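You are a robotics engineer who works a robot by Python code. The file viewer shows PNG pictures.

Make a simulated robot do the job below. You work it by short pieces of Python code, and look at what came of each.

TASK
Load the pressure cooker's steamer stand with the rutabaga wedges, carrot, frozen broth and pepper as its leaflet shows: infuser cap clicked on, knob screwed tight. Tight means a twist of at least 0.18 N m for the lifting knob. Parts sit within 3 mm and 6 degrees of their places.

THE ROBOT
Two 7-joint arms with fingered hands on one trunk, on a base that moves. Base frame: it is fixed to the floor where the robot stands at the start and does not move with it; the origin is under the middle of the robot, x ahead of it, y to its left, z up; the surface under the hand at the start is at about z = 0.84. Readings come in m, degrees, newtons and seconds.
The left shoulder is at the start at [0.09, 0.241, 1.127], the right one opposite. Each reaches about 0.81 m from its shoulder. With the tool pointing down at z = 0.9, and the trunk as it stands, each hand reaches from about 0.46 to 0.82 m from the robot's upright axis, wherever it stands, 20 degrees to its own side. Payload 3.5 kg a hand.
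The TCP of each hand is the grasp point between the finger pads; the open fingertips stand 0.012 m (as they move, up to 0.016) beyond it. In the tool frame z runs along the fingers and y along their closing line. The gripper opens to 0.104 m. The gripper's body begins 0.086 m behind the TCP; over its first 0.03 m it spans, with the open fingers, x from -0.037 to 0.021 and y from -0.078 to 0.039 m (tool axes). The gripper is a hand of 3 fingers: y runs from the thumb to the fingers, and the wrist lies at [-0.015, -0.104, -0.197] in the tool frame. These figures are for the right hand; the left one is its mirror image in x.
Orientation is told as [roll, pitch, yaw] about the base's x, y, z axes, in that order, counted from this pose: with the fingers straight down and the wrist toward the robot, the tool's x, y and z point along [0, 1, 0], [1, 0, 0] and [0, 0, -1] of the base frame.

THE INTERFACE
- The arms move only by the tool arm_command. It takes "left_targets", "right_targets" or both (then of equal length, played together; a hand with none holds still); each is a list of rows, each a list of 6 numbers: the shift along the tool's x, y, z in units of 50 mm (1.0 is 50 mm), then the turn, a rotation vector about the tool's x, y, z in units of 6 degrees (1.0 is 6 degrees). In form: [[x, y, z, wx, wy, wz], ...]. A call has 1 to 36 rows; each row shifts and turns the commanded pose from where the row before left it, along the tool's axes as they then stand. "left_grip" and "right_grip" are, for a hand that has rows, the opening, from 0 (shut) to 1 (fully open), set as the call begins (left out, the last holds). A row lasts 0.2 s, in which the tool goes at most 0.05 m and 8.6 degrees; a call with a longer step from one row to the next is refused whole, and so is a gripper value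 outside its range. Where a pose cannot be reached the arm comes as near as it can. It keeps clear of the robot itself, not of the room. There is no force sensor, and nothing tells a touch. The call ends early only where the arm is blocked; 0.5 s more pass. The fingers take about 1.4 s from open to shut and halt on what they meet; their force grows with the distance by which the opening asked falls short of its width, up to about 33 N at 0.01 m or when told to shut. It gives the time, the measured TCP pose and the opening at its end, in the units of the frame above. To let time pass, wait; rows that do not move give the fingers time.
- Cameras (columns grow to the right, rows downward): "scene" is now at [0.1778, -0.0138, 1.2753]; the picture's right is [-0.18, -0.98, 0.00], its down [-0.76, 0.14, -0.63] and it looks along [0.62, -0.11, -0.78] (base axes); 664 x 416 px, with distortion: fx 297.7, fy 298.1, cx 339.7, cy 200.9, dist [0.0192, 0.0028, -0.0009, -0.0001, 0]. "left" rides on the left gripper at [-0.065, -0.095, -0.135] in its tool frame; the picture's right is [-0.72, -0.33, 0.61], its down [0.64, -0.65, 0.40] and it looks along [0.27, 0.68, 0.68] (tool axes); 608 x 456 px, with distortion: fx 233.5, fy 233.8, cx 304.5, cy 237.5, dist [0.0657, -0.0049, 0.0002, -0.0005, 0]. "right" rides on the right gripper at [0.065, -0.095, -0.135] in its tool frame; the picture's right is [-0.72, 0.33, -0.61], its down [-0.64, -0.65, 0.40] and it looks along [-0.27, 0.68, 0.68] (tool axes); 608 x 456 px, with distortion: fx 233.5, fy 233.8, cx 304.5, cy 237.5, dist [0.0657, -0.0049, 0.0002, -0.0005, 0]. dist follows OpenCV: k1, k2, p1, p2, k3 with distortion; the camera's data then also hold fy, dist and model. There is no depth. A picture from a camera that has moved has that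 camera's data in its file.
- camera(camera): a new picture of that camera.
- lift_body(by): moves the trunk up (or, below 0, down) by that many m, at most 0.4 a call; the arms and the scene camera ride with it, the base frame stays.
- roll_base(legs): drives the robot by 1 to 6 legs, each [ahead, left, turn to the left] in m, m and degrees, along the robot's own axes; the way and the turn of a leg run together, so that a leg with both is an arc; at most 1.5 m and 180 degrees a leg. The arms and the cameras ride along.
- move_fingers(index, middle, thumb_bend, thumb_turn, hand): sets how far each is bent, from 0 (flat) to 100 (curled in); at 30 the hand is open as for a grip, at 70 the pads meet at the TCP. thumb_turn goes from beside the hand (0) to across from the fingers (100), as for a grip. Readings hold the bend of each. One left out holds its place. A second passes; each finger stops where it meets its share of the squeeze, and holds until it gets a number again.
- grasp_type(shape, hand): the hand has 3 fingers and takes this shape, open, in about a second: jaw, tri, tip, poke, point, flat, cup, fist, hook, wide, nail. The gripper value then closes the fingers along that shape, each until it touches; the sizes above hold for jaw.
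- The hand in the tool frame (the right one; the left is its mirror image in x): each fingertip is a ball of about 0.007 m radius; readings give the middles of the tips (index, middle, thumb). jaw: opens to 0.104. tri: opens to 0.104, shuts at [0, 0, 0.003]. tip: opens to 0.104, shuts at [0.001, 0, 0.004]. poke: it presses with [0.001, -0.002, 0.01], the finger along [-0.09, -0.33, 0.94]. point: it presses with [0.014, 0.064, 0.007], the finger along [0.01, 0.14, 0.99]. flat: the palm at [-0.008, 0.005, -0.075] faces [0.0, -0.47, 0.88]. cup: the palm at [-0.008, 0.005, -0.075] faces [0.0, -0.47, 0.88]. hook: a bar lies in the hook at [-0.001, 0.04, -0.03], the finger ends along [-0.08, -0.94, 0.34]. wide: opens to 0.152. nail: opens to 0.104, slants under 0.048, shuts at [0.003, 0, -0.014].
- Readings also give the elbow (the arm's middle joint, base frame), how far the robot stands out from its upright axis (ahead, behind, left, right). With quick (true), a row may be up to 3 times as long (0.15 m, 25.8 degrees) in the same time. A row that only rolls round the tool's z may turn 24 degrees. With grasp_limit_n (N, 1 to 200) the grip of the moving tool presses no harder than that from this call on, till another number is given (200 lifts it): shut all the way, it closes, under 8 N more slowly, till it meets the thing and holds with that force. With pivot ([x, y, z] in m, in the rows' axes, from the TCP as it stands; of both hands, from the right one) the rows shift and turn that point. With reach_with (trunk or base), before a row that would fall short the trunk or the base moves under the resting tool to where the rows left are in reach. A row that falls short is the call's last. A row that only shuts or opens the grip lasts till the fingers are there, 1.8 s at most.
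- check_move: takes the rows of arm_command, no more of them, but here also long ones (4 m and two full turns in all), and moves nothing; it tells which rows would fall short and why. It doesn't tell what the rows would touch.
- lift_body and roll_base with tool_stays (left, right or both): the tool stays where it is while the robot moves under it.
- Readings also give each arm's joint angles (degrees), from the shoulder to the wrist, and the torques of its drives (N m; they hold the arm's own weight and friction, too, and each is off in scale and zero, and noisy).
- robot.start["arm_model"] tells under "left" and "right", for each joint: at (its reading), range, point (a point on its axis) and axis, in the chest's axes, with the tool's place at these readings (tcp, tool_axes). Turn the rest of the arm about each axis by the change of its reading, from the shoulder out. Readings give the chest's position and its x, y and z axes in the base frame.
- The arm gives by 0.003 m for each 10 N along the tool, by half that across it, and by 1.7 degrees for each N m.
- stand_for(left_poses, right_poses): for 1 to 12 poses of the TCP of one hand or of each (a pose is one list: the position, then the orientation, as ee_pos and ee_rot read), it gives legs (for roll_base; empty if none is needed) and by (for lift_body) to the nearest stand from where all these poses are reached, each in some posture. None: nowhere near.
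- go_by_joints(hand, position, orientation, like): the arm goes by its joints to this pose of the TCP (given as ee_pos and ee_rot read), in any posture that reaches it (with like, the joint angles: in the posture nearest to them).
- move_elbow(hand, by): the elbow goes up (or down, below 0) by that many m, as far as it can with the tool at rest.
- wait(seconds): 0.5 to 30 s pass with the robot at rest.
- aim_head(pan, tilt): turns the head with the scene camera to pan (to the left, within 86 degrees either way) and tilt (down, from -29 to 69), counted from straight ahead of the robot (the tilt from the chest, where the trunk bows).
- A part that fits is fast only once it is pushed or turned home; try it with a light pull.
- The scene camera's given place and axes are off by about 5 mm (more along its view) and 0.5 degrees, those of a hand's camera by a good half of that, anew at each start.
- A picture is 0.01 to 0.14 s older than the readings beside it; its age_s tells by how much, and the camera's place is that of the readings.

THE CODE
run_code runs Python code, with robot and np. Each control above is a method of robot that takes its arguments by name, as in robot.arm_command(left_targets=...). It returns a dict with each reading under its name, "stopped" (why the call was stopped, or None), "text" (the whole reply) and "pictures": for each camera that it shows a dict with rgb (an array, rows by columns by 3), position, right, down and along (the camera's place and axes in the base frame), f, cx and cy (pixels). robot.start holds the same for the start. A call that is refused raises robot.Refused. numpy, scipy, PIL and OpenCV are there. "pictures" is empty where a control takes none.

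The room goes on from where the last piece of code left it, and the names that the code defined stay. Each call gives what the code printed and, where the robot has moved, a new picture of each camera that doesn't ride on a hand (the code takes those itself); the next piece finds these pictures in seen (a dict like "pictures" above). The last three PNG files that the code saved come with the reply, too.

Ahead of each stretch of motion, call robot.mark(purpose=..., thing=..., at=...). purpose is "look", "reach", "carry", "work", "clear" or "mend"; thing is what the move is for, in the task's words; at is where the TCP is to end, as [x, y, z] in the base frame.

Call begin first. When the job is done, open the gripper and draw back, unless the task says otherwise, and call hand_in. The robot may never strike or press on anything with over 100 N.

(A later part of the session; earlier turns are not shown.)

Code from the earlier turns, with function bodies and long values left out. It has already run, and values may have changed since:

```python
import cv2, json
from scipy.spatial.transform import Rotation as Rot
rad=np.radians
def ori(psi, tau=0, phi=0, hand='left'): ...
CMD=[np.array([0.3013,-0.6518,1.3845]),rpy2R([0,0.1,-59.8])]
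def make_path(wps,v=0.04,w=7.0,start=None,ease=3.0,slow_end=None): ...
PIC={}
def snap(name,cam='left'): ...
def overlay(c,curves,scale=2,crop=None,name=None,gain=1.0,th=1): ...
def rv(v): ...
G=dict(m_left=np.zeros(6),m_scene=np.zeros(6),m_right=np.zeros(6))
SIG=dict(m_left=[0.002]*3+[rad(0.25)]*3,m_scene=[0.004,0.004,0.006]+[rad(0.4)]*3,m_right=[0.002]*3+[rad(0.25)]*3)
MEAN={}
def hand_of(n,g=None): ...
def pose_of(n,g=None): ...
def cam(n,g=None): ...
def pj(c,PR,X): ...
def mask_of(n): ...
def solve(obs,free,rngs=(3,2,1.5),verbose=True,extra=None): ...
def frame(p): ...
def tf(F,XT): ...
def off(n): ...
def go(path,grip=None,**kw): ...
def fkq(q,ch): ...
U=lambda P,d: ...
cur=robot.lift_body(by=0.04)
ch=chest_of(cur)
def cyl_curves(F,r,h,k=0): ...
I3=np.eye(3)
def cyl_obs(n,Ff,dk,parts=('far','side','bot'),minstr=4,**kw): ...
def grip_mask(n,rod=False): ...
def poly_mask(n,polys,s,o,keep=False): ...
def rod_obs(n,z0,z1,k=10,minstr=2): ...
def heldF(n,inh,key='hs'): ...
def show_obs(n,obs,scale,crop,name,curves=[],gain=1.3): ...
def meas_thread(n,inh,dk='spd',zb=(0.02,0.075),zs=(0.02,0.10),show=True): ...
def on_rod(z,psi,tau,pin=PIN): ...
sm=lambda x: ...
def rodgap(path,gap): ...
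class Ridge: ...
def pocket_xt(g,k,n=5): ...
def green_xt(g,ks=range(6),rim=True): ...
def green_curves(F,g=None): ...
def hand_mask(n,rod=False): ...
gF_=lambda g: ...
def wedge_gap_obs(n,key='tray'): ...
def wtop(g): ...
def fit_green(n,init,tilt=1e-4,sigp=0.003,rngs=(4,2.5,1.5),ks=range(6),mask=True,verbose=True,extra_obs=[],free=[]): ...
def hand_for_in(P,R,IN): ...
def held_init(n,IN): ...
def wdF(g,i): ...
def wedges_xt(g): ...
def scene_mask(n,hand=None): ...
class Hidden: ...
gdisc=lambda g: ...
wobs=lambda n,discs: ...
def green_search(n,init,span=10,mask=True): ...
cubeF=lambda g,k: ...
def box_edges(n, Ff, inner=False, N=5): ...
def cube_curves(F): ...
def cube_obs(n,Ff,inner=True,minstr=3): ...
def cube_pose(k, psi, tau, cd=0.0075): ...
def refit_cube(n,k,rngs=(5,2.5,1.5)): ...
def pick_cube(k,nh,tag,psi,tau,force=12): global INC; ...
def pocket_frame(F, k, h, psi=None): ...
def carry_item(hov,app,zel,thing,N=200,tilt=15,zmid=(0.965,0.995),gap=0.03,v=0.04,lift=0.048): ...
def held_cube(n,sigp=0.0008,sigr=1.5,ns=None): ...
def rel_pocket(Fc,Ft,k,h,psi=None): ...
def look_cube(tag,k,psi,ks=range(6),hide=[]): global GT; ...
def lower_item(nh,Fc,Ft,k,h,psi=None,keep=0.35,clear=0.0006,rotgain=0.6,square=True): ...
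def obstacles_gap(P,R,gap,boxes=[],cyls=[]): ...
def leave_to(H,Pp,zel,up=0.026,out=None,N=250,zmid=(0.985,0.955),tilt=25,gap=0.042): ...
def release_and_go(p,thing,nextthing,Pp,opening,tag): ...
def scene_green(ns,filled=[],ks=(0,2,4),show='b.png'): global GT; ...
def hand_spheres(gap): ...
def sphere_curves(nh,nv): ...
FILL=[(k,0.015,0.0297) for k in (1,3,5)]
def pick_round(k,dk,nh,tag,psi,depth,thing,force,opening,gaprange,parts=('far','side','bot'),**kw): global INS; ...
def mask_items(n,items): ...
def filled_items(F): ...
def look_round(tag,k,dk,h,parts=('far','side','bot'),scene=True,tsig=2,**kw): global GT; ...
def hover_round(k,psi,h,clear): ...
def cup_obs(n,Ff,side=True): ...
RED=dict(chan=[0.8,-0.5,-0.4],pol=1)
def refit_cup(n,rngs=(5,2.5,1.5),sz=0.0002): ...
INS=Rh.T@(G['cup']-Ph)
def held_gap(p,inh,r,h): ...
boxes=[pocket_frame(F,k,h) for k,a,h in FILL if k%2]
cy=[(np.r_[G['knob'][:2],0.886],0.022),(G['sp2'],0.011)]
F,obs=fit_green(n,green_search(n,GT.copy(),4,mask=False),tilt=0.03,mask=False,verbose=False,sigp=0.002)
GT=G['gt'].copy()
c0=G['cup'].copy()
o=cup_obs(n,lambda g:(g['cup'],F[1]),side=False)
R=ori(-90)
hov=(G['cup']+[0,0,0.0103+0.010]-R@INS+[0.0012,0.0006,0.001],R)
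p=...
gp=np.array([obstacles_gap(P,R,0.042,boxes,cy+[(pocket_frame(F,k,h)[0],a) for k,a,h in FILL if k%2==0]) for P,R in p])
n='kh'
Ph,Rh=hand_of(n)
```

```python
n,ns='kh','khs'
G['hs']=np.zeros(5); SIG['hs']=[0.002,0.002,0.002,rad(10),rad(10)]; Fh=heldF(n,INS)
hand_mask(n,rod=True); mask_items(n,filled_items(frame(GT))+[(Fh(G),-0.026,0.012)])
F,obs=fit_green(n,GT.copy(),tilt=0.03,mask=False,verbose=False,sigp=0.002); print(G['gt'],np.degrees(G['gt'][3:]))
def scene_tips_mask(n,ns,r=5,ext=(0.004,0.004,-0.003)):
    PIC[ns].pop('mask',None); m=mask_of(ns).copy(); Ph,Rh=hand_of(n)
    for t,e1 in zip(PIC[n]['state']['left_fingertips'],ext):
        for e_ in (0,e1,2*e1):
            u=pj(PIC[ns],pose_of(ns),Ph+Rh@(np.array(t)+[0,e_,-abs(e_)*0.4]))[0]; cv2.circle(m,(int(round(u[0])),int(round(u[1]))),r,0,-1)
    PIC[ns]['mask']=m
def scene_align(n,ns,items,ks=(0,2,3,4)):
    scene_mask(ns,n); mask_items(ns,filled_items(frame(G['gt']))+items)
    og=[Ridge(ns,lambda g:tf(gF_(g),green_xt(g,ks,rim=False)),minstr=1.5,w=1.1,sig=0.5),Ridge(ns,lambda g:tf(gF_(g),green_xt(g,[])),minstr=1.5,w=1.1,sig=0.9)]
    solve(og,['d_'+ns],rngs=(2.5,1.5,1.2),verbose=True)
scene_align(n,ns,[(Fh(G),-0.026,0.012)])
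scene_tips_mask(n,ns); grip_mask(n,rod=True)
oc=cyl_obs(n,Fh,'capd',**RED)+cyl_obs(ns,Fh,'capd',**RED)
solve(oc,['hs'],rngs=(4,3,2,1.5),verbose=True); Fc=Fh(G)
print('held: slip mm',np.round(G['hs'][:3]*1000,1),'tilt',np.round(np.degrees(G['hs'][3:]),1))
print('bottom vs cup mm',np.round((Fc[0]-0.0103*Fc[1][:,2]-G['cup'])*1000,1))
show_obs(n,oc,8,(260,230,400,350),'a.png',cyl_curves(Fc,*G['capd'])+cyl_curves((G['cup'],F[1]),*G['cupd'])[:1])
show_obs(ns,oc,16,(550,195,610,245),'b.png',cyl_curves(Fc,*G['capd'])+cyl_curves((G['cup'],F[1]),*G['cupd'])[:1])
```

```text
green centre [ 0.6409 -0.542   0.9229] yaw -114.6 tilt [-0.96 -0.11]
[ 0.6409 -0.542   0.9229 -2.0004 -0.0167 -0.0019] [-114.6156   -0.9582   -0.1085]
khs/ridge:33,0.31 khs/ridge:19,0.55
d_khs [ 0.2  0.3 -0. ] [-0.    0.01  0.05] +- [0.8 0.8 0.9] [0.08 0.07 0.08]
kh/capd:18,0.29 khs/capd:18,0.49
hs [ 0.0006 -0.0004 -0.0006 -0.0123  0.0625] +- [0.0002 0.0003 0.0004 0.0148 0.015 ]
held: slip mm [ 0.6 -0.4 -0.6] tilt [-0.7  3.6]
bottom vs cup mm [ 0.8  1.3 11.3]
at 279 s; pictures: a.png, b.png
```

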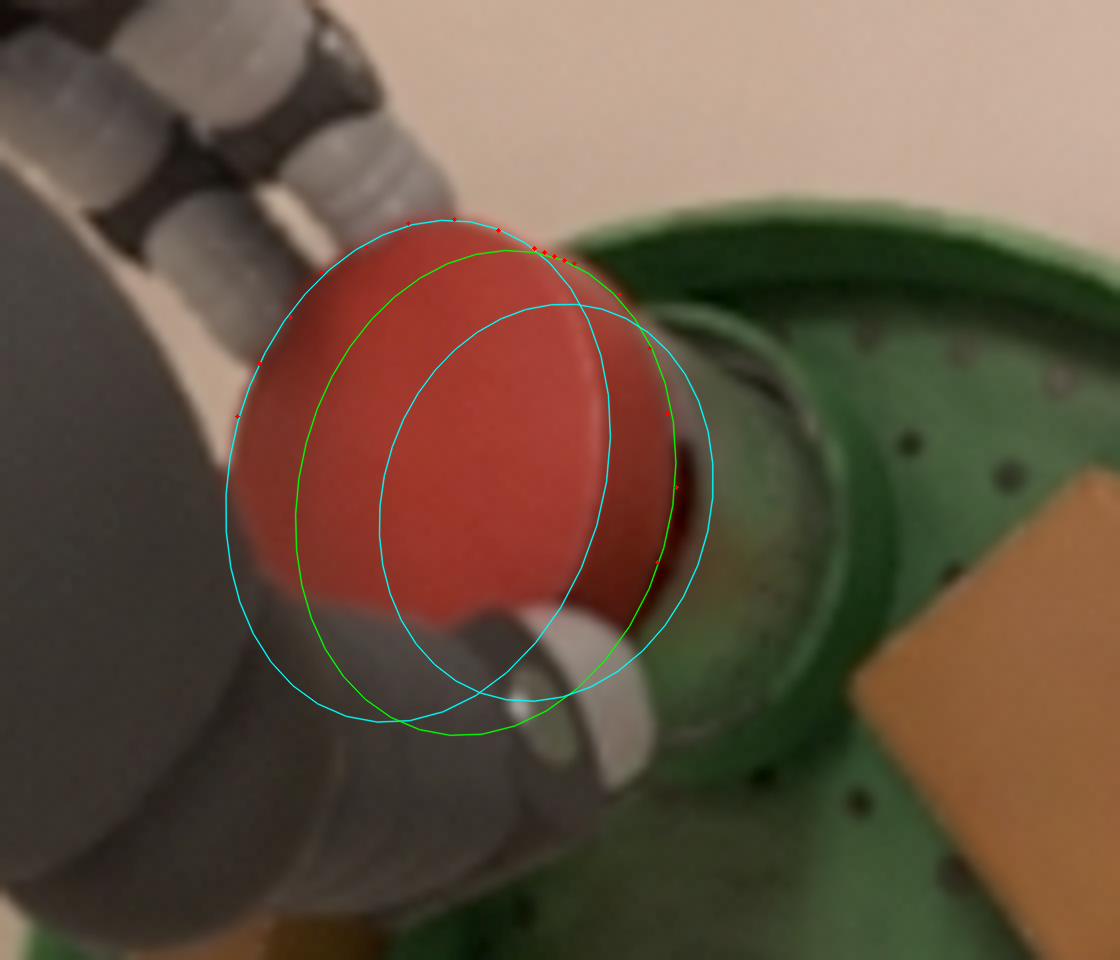

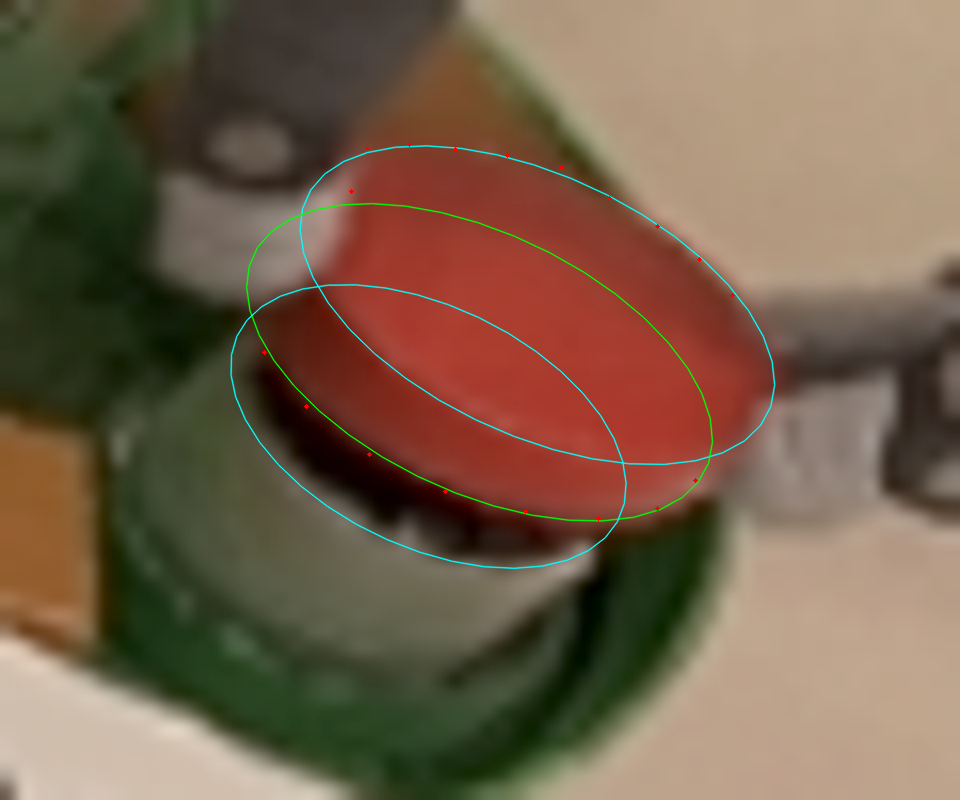

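```python
ax=Rot.from_rotvec([rad(-0.7),rad(-0.3),0]).as_matrix()[:,2]
w=np.cross(Fc[1][:,2],ax); Q=rv(w); print(np.degrees(w))
bot=Fc[0]-0.0103*Fc[1][:,2]+[0.0001,-0.0003,0]; Ph,Rh=hand_of(n); o=off(n)[0]
Pn=G['cup']+[0,0,0.002]+Q@(Ph-bot); tg=Pn+np.array([0.0004,0.0,0.0]); print('correction',np.round((tg-CMD[0])*1000,1))
INC=(Rh.T@(Fc[0]-Ph),Rh.T@Fc[1])
go(make_path([(tg,Q@CMD[1])],v=0.005,w=2.5,ease=2))
snap('k2'); snap('k2s','scene'); n,ns='k2','k2s'; print(np.round(off(n)[0]*1000,1))
Ph,Rh=hand_of(n); Fc2=(Ph+Rh@INC[0],Rh@INC[1]); print('pred bottom vs cup',np.round((Fc2[0]-0.0103*Fc2[1][:,2]-G['cup'])*1000,1))
overlay(cam(n),cyl_curves(Fc2,*G['capd'])+cyl_curves((G['cup'],F[1]),*G['cupd']),8,(260,230,400,350),'a.png',gain=1.3)
overlay(cam(ns),[],16,(550,195,610,245),'b.png',gain=1.4)
```

```text
[ 0.0029 -3.8771  0.0474]
correction [-1.6 -0.6 -9.8]
t 280.2 stopped None pos [ 0.6159 -0.5908  0.9669] dP(mm) [ 0.1  0.9 -1.8] dR [-0.1   0.28 -0.15] gap 0.039 bend [56.0, 56.0, 56.0, 100.0]
   q [55.8, 13.5, -27.7, 62.7, 51.4, -74.9, -40.0] elbow [0.4347, -0.2809, 1.1118] chest z 1.2786 tq [13.96, 0.36, 4.3, 3.67, 0.58, 0.44, -0.03]
[ 0.2 -0.2  0.7]
pred bottom vs cup [0.1 0.5 1.3]
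at 280 s; pictures: scene, a.png, b.png
```

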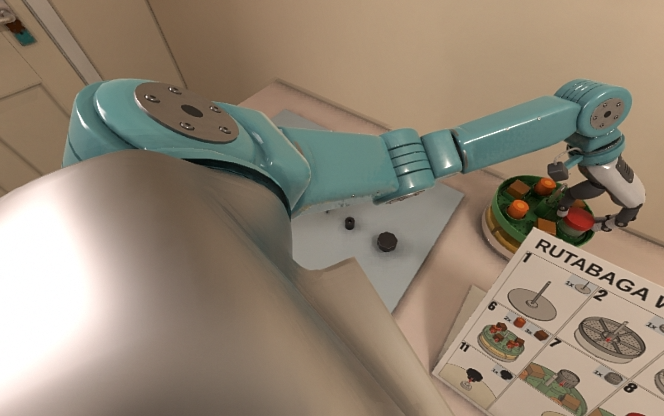

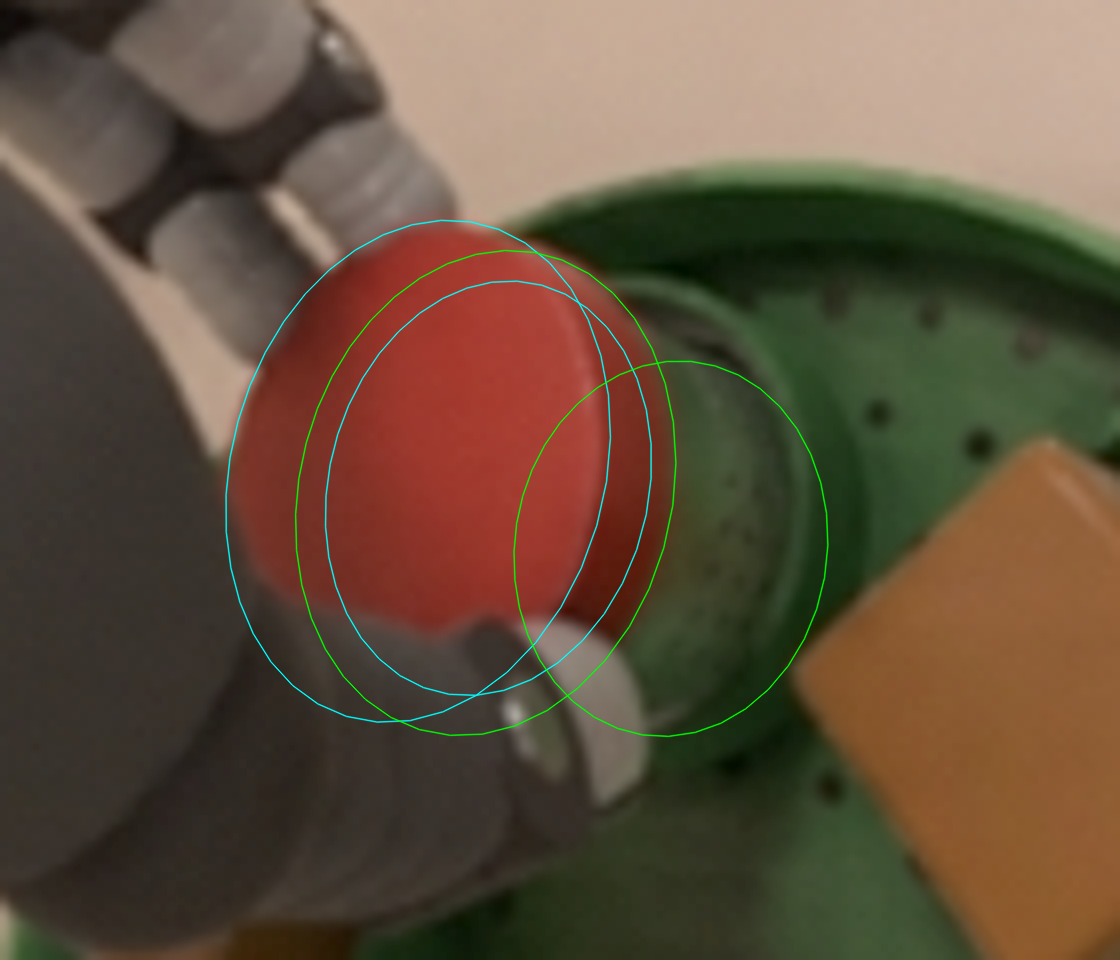

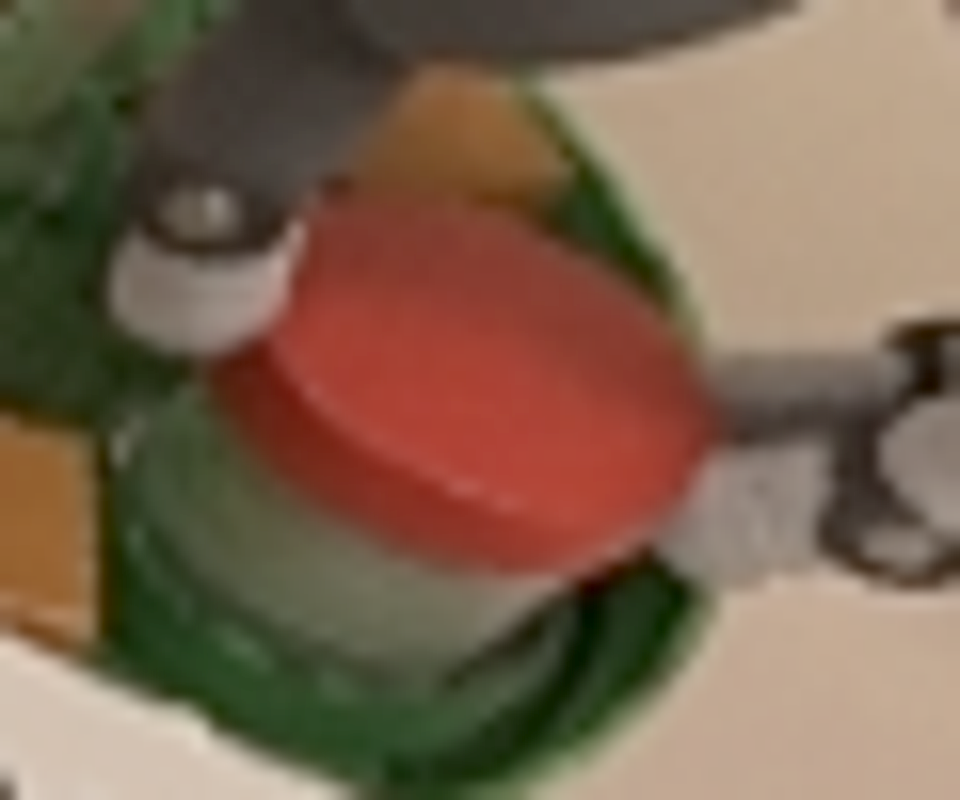

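```python
def force_est(ref):
    q=np.array(cur['left_joint angles']); p_,r_,pts,axs=fkq(q,ch); J=np.vstack([np.cross(axs,p_-pts).T,axs.T])
    dt=np.array(cur[TQK])-np.array(ref); return np.round(-np.linalg.lstsq(J[:3].T,dt,rcond=None)[0],1),np.round(dt,2)
TQK=[k for k in cur if k.startswith('left') and 'torq' in k][0]; print(TQK)
tq0=np.array(cur[TQK])
robot.mark(purpose='work',thing='infuser cap',at=list(map(float,CMD[0]-[0,0,0.012])))
go(make_path([(CMD[0]+[0,-0.0002,-0.0095],CMD[1])],v=0.003,ease=1.5))
snap('k3'); snap('k3s','scene'); n,ns='k3','k3s'; print(np.round(off(n)[0]*1000,1),force_est(tq0),cur['left_fingertips'])
Ph,Rh=hand_of(n); Fc2=(Ph+Rh@INC[0],Rh@INC[1]); print('pred top vs cup top',np.round((Fc2[0]-G['cup'])*1000,1))
overlay(cam(n),cyl_curves(Fc2,*G['capd'])+green_curves(F),8,(260,230,400,350),'a.png',gain=1.3)
overlay(cam(ns),[],16,(550,195,610,245),'b.png',gain=1.4)
```

```text
left_joint torques
t 281.4 stopped None pos [ 0.6151 -0.5898  0.9583] dP(mm) [-0.7  2.1 -0.9] dR [ 0.1  -0.22  0.05] gap 0.0389 bend [56.0, 55.0, 56.0, 100.0]
   q [55.1, 13.3, -28.0, 62.2, 50.9, -73.6, -40.5] elbow [0.4364, -0.2792, 1.1111] chest z 1.2786 tq [12.23, 1.16, 3.86, 3.35, 0.27, 0.26, -0.03]
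[ 0.6 -0.5  0.5] (array([ 0.3, -1.3,  2. ]), array([-1.73,  0.8 , -0.44, -0.32, -0.31, -0.18,  0.  ])) [[-0.0059, 0.0252, 0.004], [0.011, 0.0255, 0.004], [0.0009, -0.0291, 0.0026]]
pred top vs cup top [-0.3  0.7  2.3]
at 281 s; pictures: scene, a.png, b.png
```

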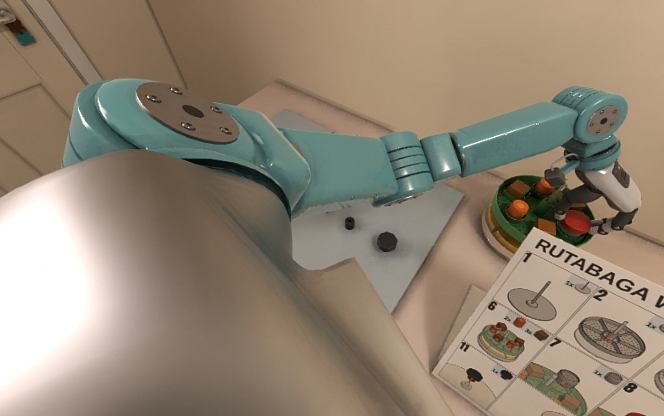

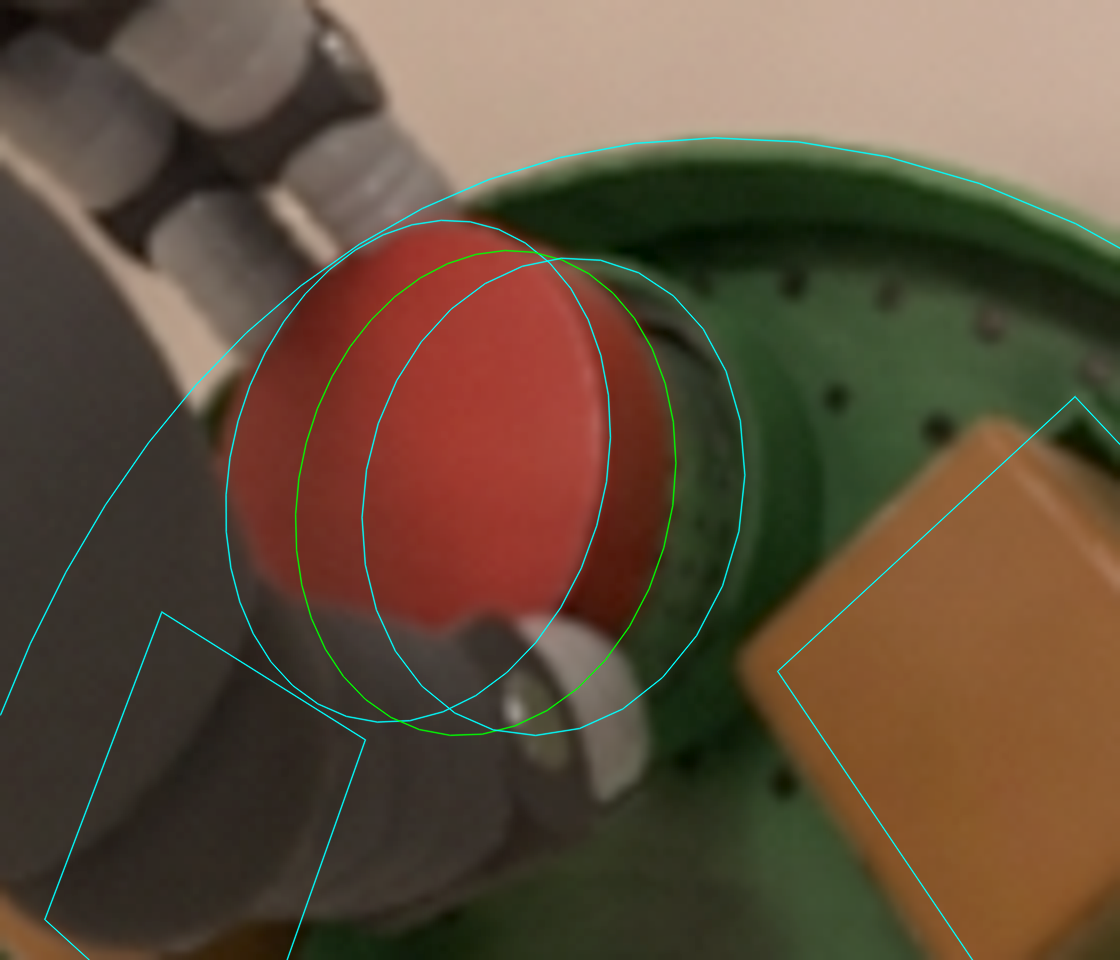

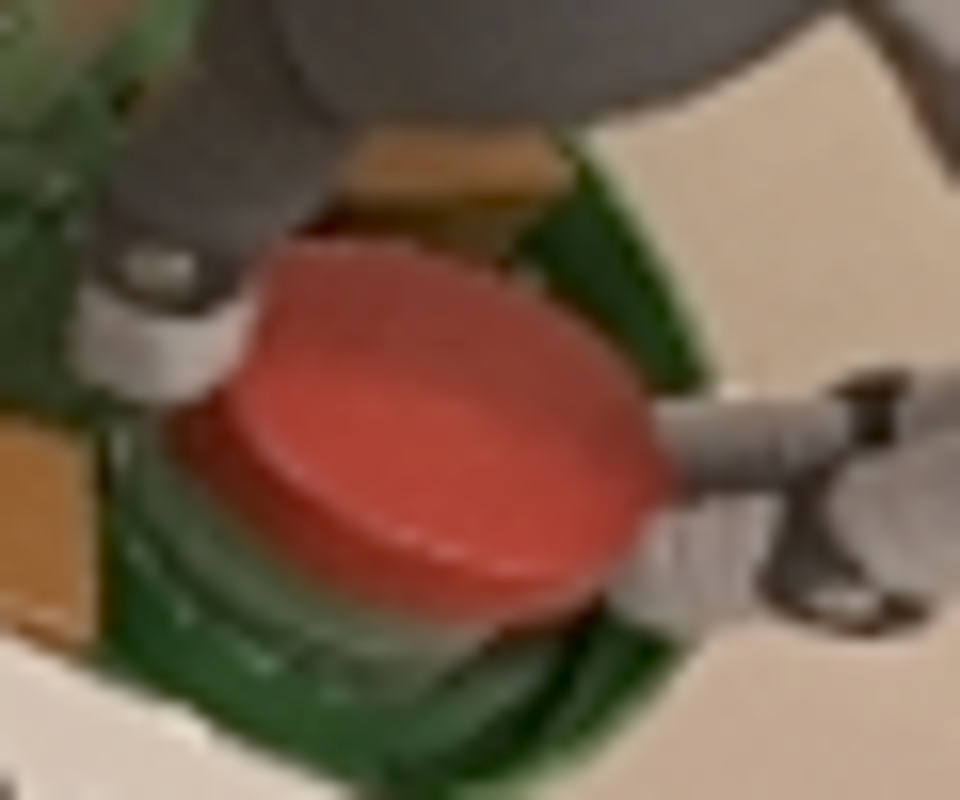

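```python
def cap_state(n,ns,show=True):
    global GT
    G['hs']=G['hs'].copy(); SIG['hs']=[0.002,0.002,0.003,rad(10),rad(10)]; Fh=heldF(n,INS)
    hand_mask(n,rod=True); mask_items(n,filled_items(frame(GT))+[(Fh(G),-0.026,0.012)])
    F,obs=fit_green(n,GT.copy(),tilt=0.03,mask=False,verbose=False,sigp=0.002); GT=G['gt'].copy()
    scene_align(n,ns,[(Fh(G),-0.026,0.012)])
    scene_tips_mask(n,ns); grip_mask(n,rod=True)
    oc=cyl_obs(n,Fh,'capd',**RED)+cyl_obs(ns,Fh,'capd',**RED)
    solve(oc,['hs'],rngs=(3,2,1.5),verbose=False); Fc=Fh(G); Pk=pocket_frame(F,0,0)[0]
    print('slip mm',np.round(G['hs'][:3]*1000,1),'tilt',np.round(np.degrees(G['hs'][3:]),1),'cap top',np.round(Fc[0],4),'pocket floor',np.round(Pk,4),'rel mm',np.round(F[1].T@(Fc[0]-Pk)*1000,1))
    if show:
        show_obs(n,oc+obs,6,(250,220,450,400),'a.png',cyl_curves(Fc,*G['capd'])+green_curves(F))
        show_obs(ns,oc,12,(530,180,620,255),'b.png',cyl_curves(Fc,*G['capd'])[:1])
    return F,Fc
F,Fc=cap_state('k3','k3s')
```

```text
green centre [ 0.641  -0.5413  0.9223] yaw -114.2 tilt [ 0.32 -0.34]
k3s/ridge:21,0.27 k3s/ridge:23,0.66
d_k3s [ 0.6  0.2 -0.4] [0.05 0.02 0.04] +- [0.8 0.8 0.9] [0.08 0.07 0.08]
slip mm [ 0.7 -0.6 -1.3] tilt [-0.3 -2.2] cap top [ 0.6179 -0.5901  0.9582] pocket floor [ 0.6181 -0.5923  0.9219] rel mm [-2.2 -0.9 36.3]
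at 281 s; pictures: a.png, b.png
```

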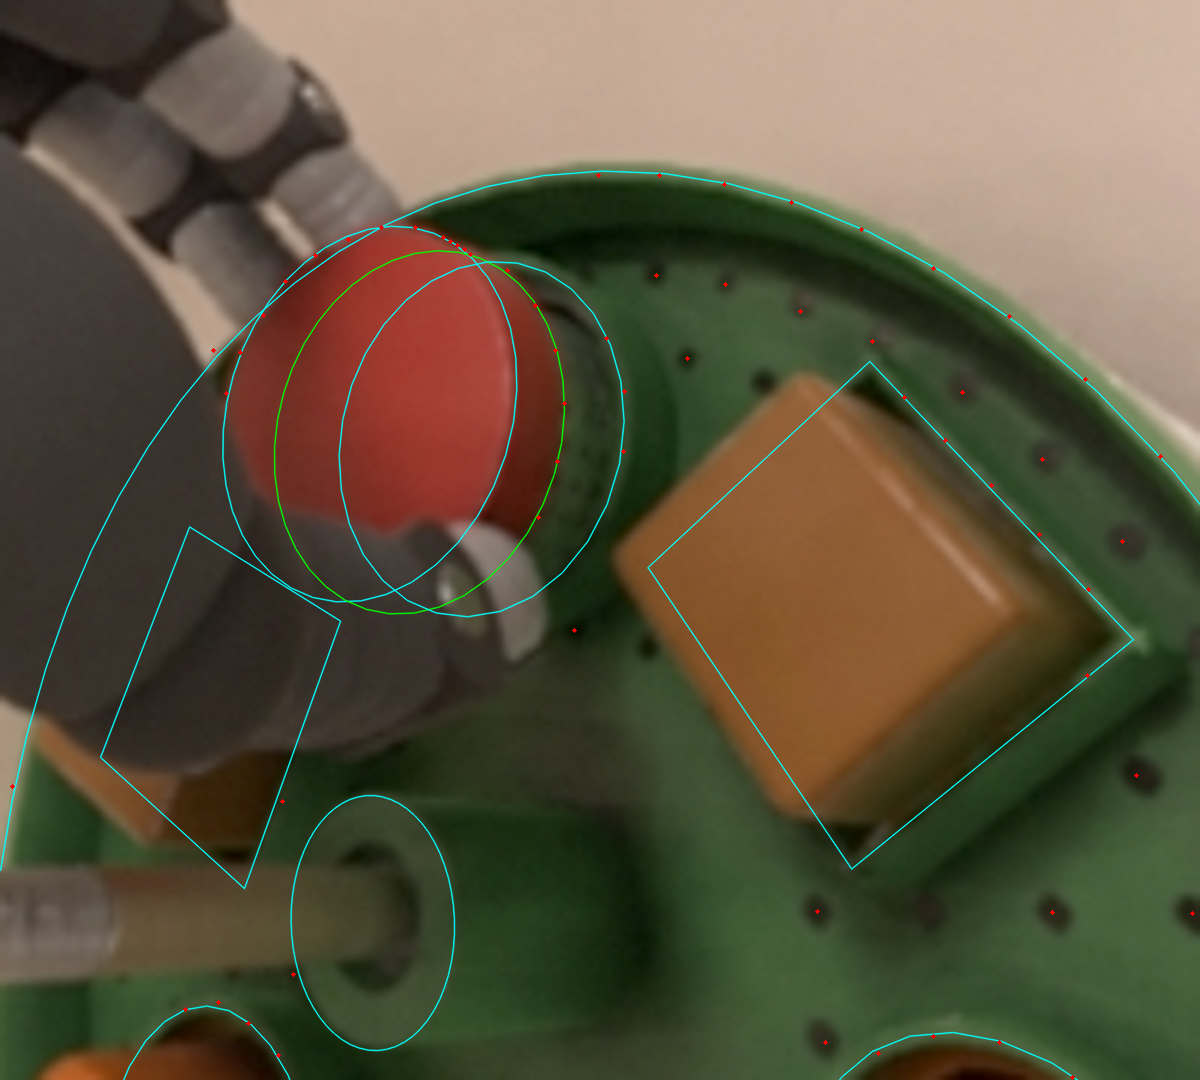

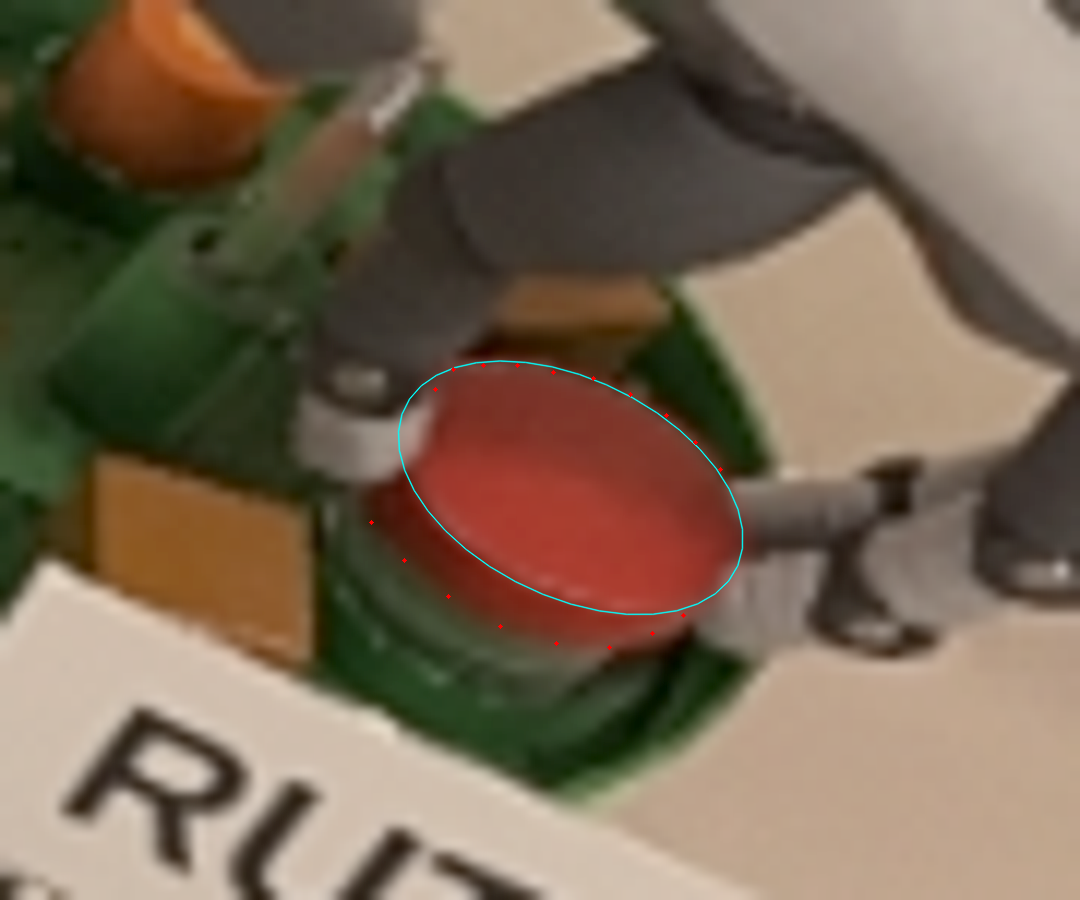

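```python
go(make_path([(CMD[0]+[0,-0.0005,-0.007],CMD[1])],v=0.002,ease=1.5),grip=0,grasp_limit_n=26)
snap('k4'); snap('k4s','scene'); n,ns='k4','k4s'; print(np.round(off(n)[0]*1000,1),force_est(tq0),cur['left_fingertips'])
F,Fc=cap_state(n,ns)
```

```text
t 282.6 stopped None pos [ 0.6153 -0.5926  0.9547] dP(mm) [-0.5 -0.2  2.5] dR [ 0.1  -0.22  0.05] gap 0.0353 bend [57.0, 56.0, 55.0, 100.0]
   q [55.0, 13.0, -28.1, 61.4, 50.8, -73.0, -40.9] elbow [0.4344, -0.2829, 1.1093] chest z 1.2786 tq [11.21, 0.29, 2.57, 2.46, -0.09, 0.13, 0.03]
[ 0.8  0.4 -2.4] (array([-0.2,  1.1,  5.5]), array([-2.75, -0.07, -1.73, -1.21, -0.67, -0.31,  0.06])) [[-0.0059, 0.0252, 0.004], [0.011, 0.0255, 0.004], [-0.0012, -0.027, 0.0027]]
green centre [ 0.6409 -0.5414  0.9228] yaw -114.5 tilt [ 1.43 -1.47]
k4s/ridge:19,0.26 k4s/ridge:21,0.63
d_k4s [ 0.3  0.4 -0.3] [0.05 0.03 0.05] +- [0.8 0.8 0.9] [0.08 0.07 0.08]
slip mm [ 0.5 -0.5 -3.5] tilt [ 1.9 -3.9] cap top [ 0.6173 -0.5916  0.9563] pocket floor [ 0.6178 -0.5923  0.9209] rel mm [-1.6 -0.2 35.4]
at 283 s; pictures: scene, a.png, b.png
```

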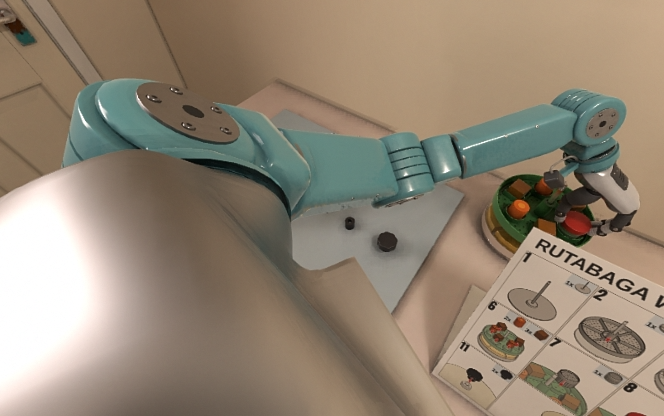

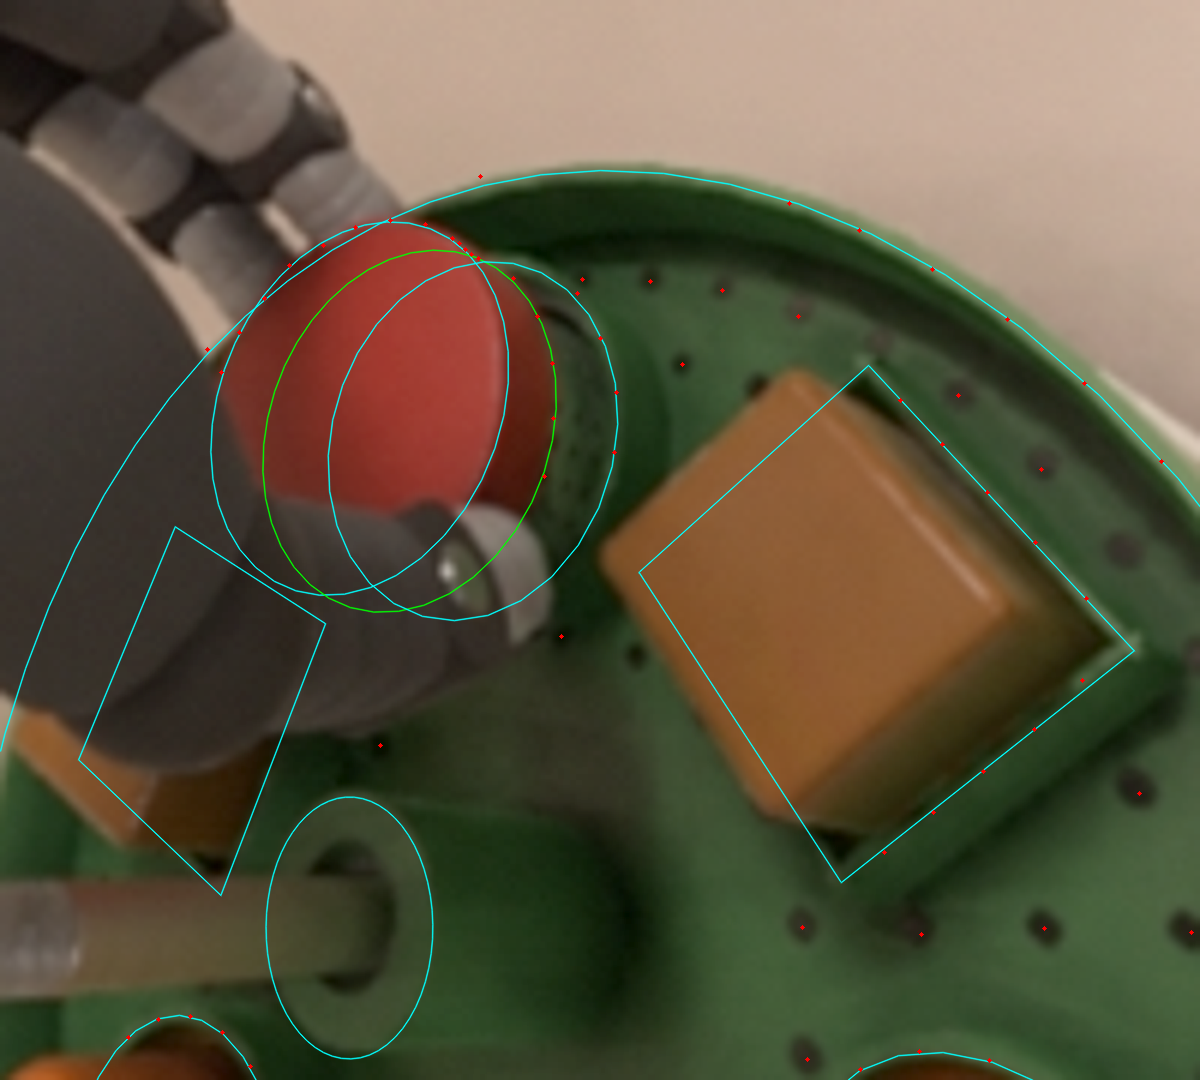

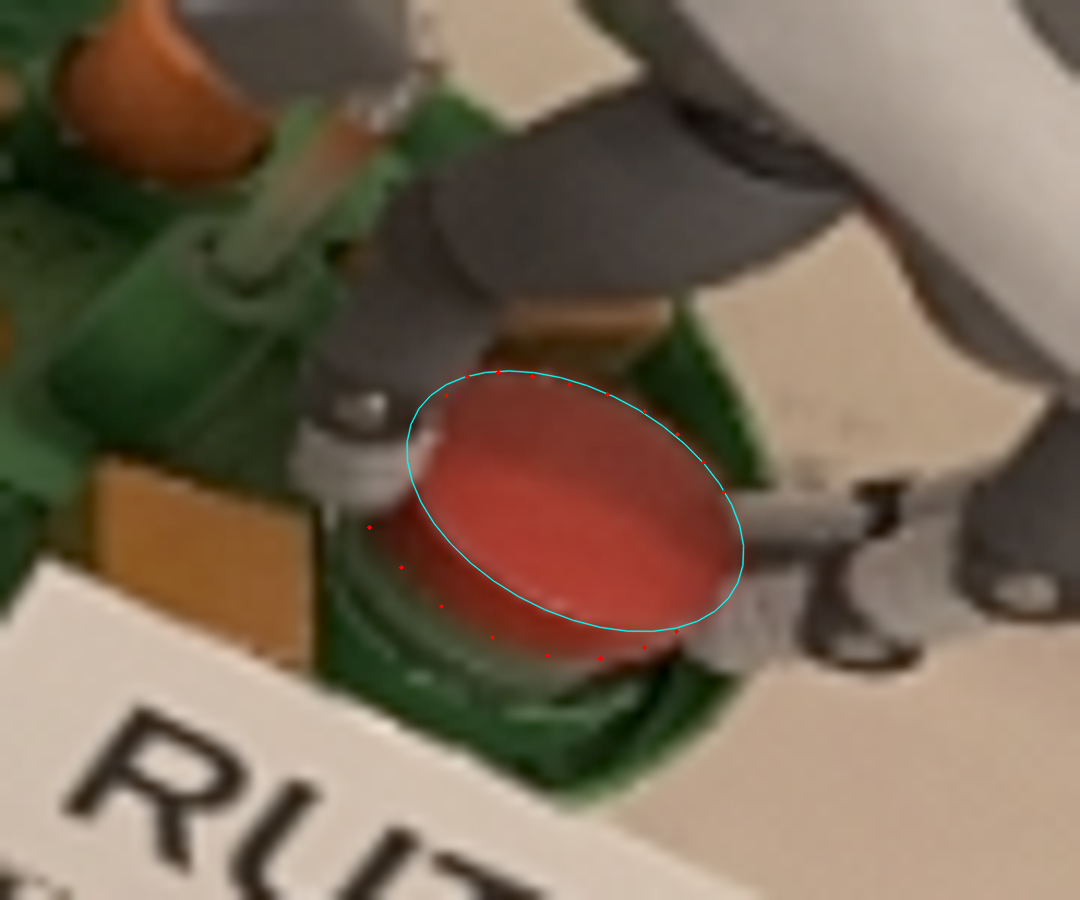

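```python
go(make_path([(CMD[0]+[0,0,-0.0035],CMD[1])],v=0.002,ease=1.0))
snap('k5'); snap('k5s','scene'); n,ns='k5','k5s'; print(np.round(off(n)[0]*1000,1),force_est(tq0),cur['left_fingertips'])
F,Fc=cap_state(n,ns)
```

```text
t 283.3 stopped None pos [ 0.6148 -0.593   0.9533] dP(mm) [-1.  -0.6  4.6] dR [-0.   -0.22 -0.05] gap 0.0349 bend [57.0, 56.0, 55.0, 100.0]
   q [54.8, 13.0, -28.1, 61.3, 50.8, -72.6, -41.1] elbow [0.4315, -0.2828, 1.1057] chest z 1.2784 tq [8.78, 1.52, 2.39, 0.85, -0.43, -0.04, -0.06]
[ 1.2  0.8 -4.6] (array([-1.6,  0.4,  9.9]), array([-5.18,  1.16, -1.91, -2.82, -1.01, -0.48, -0.03])) [[-0.0059, 0.0252, 0.004], [0.011, 0.0255, 0.004], [-0.0012, -0.027, 0.0027]]
green centre [ 0.6409 -0.5414  0.9231] yaw -114.3 tilt [ 1.86 -1.24]
k5s/ridge:18,0.33 k5s/ridge:21,0.70
d_k5s [ 0.6  0.3 -0.3] [0.05 0.02 0.04] +- [0.9 0.8 0.9] [0.08 0.07 0.08]
slip mm [ 1.  -0.2 -3.6] tilt [ 2.4 -4. ] cap top [ 0.6174 -0.5923  0.9552] pocket floor [ 0.6179 -0.5923  0.9209] rel mm [-1.2 -0.2 34.3]
at 283 s; pictures: scene, a.png, b.png
```

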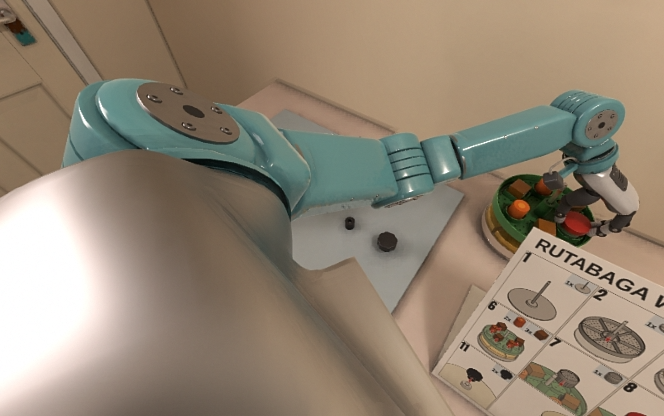

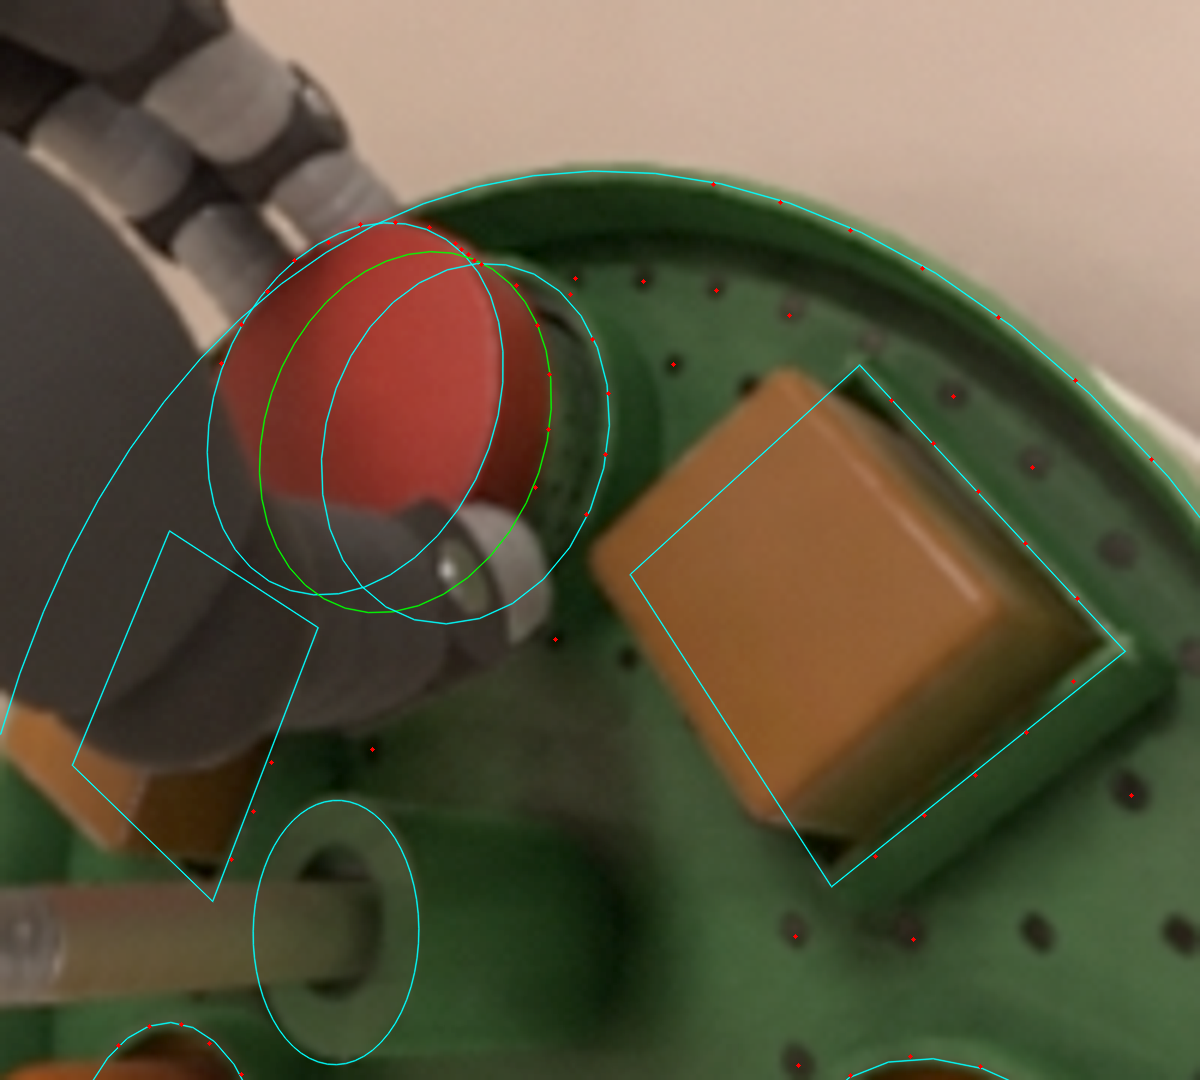

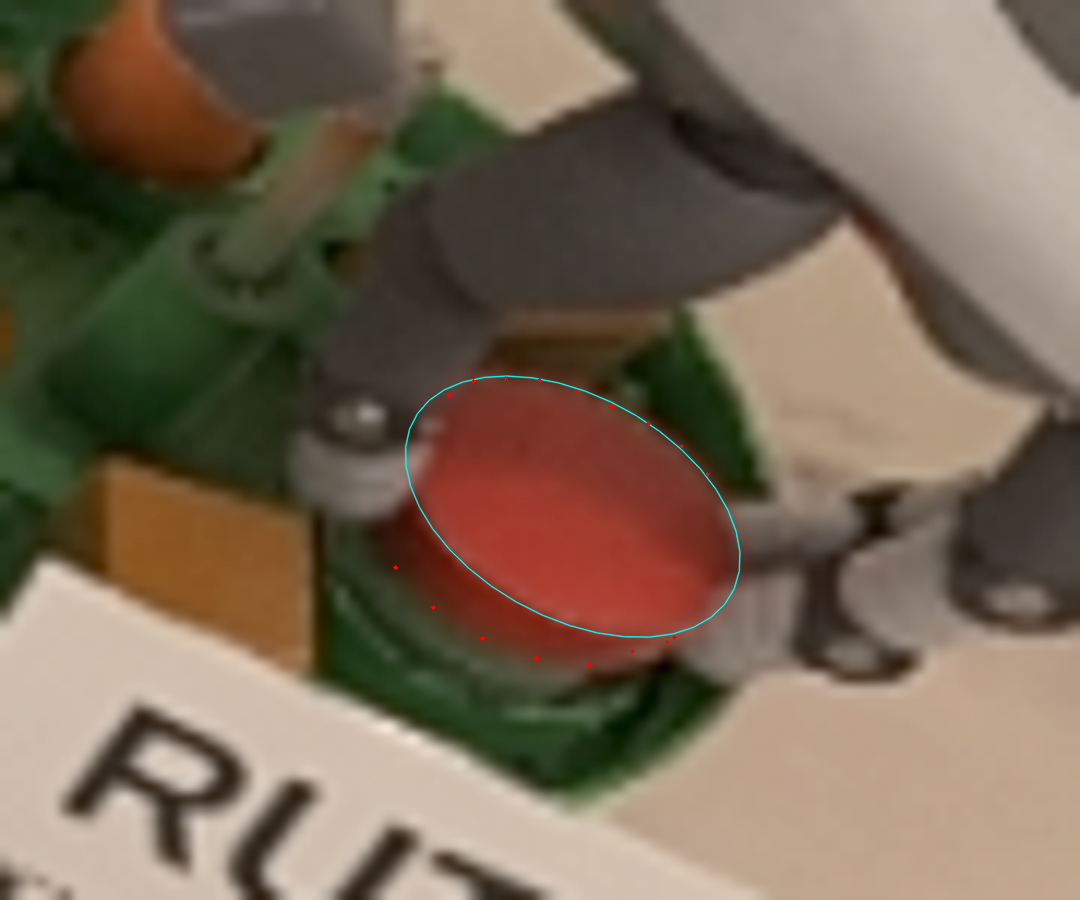

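```python
go(make_path([(np.r_[CMD[0][:2],0.9625],CMD[1])],v=0.004,ease=1.5),grip=0,grasp_limit_n=18)
snap('k6'); snap('k6s','scene'); n,ns='k6','k6s'; print(np.round(off(n)[0]*1000,1),force_est(tq0),cur['left_fingertips'])
F,Fc=cap_state(n,ns,False)
cupF=(Fc[0]-0.0023*Fc[1][:,2],Fc[1])
overlay(cam(n),cyl_curves(Fc,*G['capd'])[:1],8,(260,230,400,350),'a.png',gain=1.6)
overlay(cam(ns),[],16,(550,195,610,245),'b.png',gain=1.5)
```

```text
t 284.6 stopped None pos [ 0.6153 -0.5918  0.9608] dP(mm) [-0.5  0.6 -1.7] dR [ 0.1  -0.02 -0.25] gap 0.0354 bend [57.0, 56.0, 55.0, 100.0]
   q [55.3, 13.3, -27.9, 62.4, 51.0, -74.0, -40.3] elbow [0.4347, -0.2818, 1.1104] chest z 1.2793 tq [14.36, 2.09, 4.6, 4.02, 0.0, 0.32, -0.04]
[0.9 0.2 0.5] (array([-0.7, -3. , -1.6]), array([ 0.4 ,  1.73,  0.3 ,  0.35, -0.58, -0.12, -0.01])) [[-0.0073, 0.0237, 0.0043], [0.011, 0.0255, 0.004], [-0.0004, -0.028, 0.003]]
green centre [ 0.641  -0.5415  0.9227] yaw -114.4 tilt [-0.15  0.29]
k6s/ridge:26,0.24 k6s/ridge:20,0.69
d_k6s [ 0.7  0.3 -0.1] [ 0.06 -0.01  0.02] +- [0.8 0.8 0.9] [0.08 0.07 0.08]
slip mm [ 1.2 -0.8 -4. ] tilt [ 1.9 -2.4] cap top [ 0.6179 -0.591   0.9643] pocket floor [ 0.618  -0.5924  0.923 ] rel mm [-1.1 -0.8 41.4]
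at 285 s; pictures: scene, a.png, b.png
```

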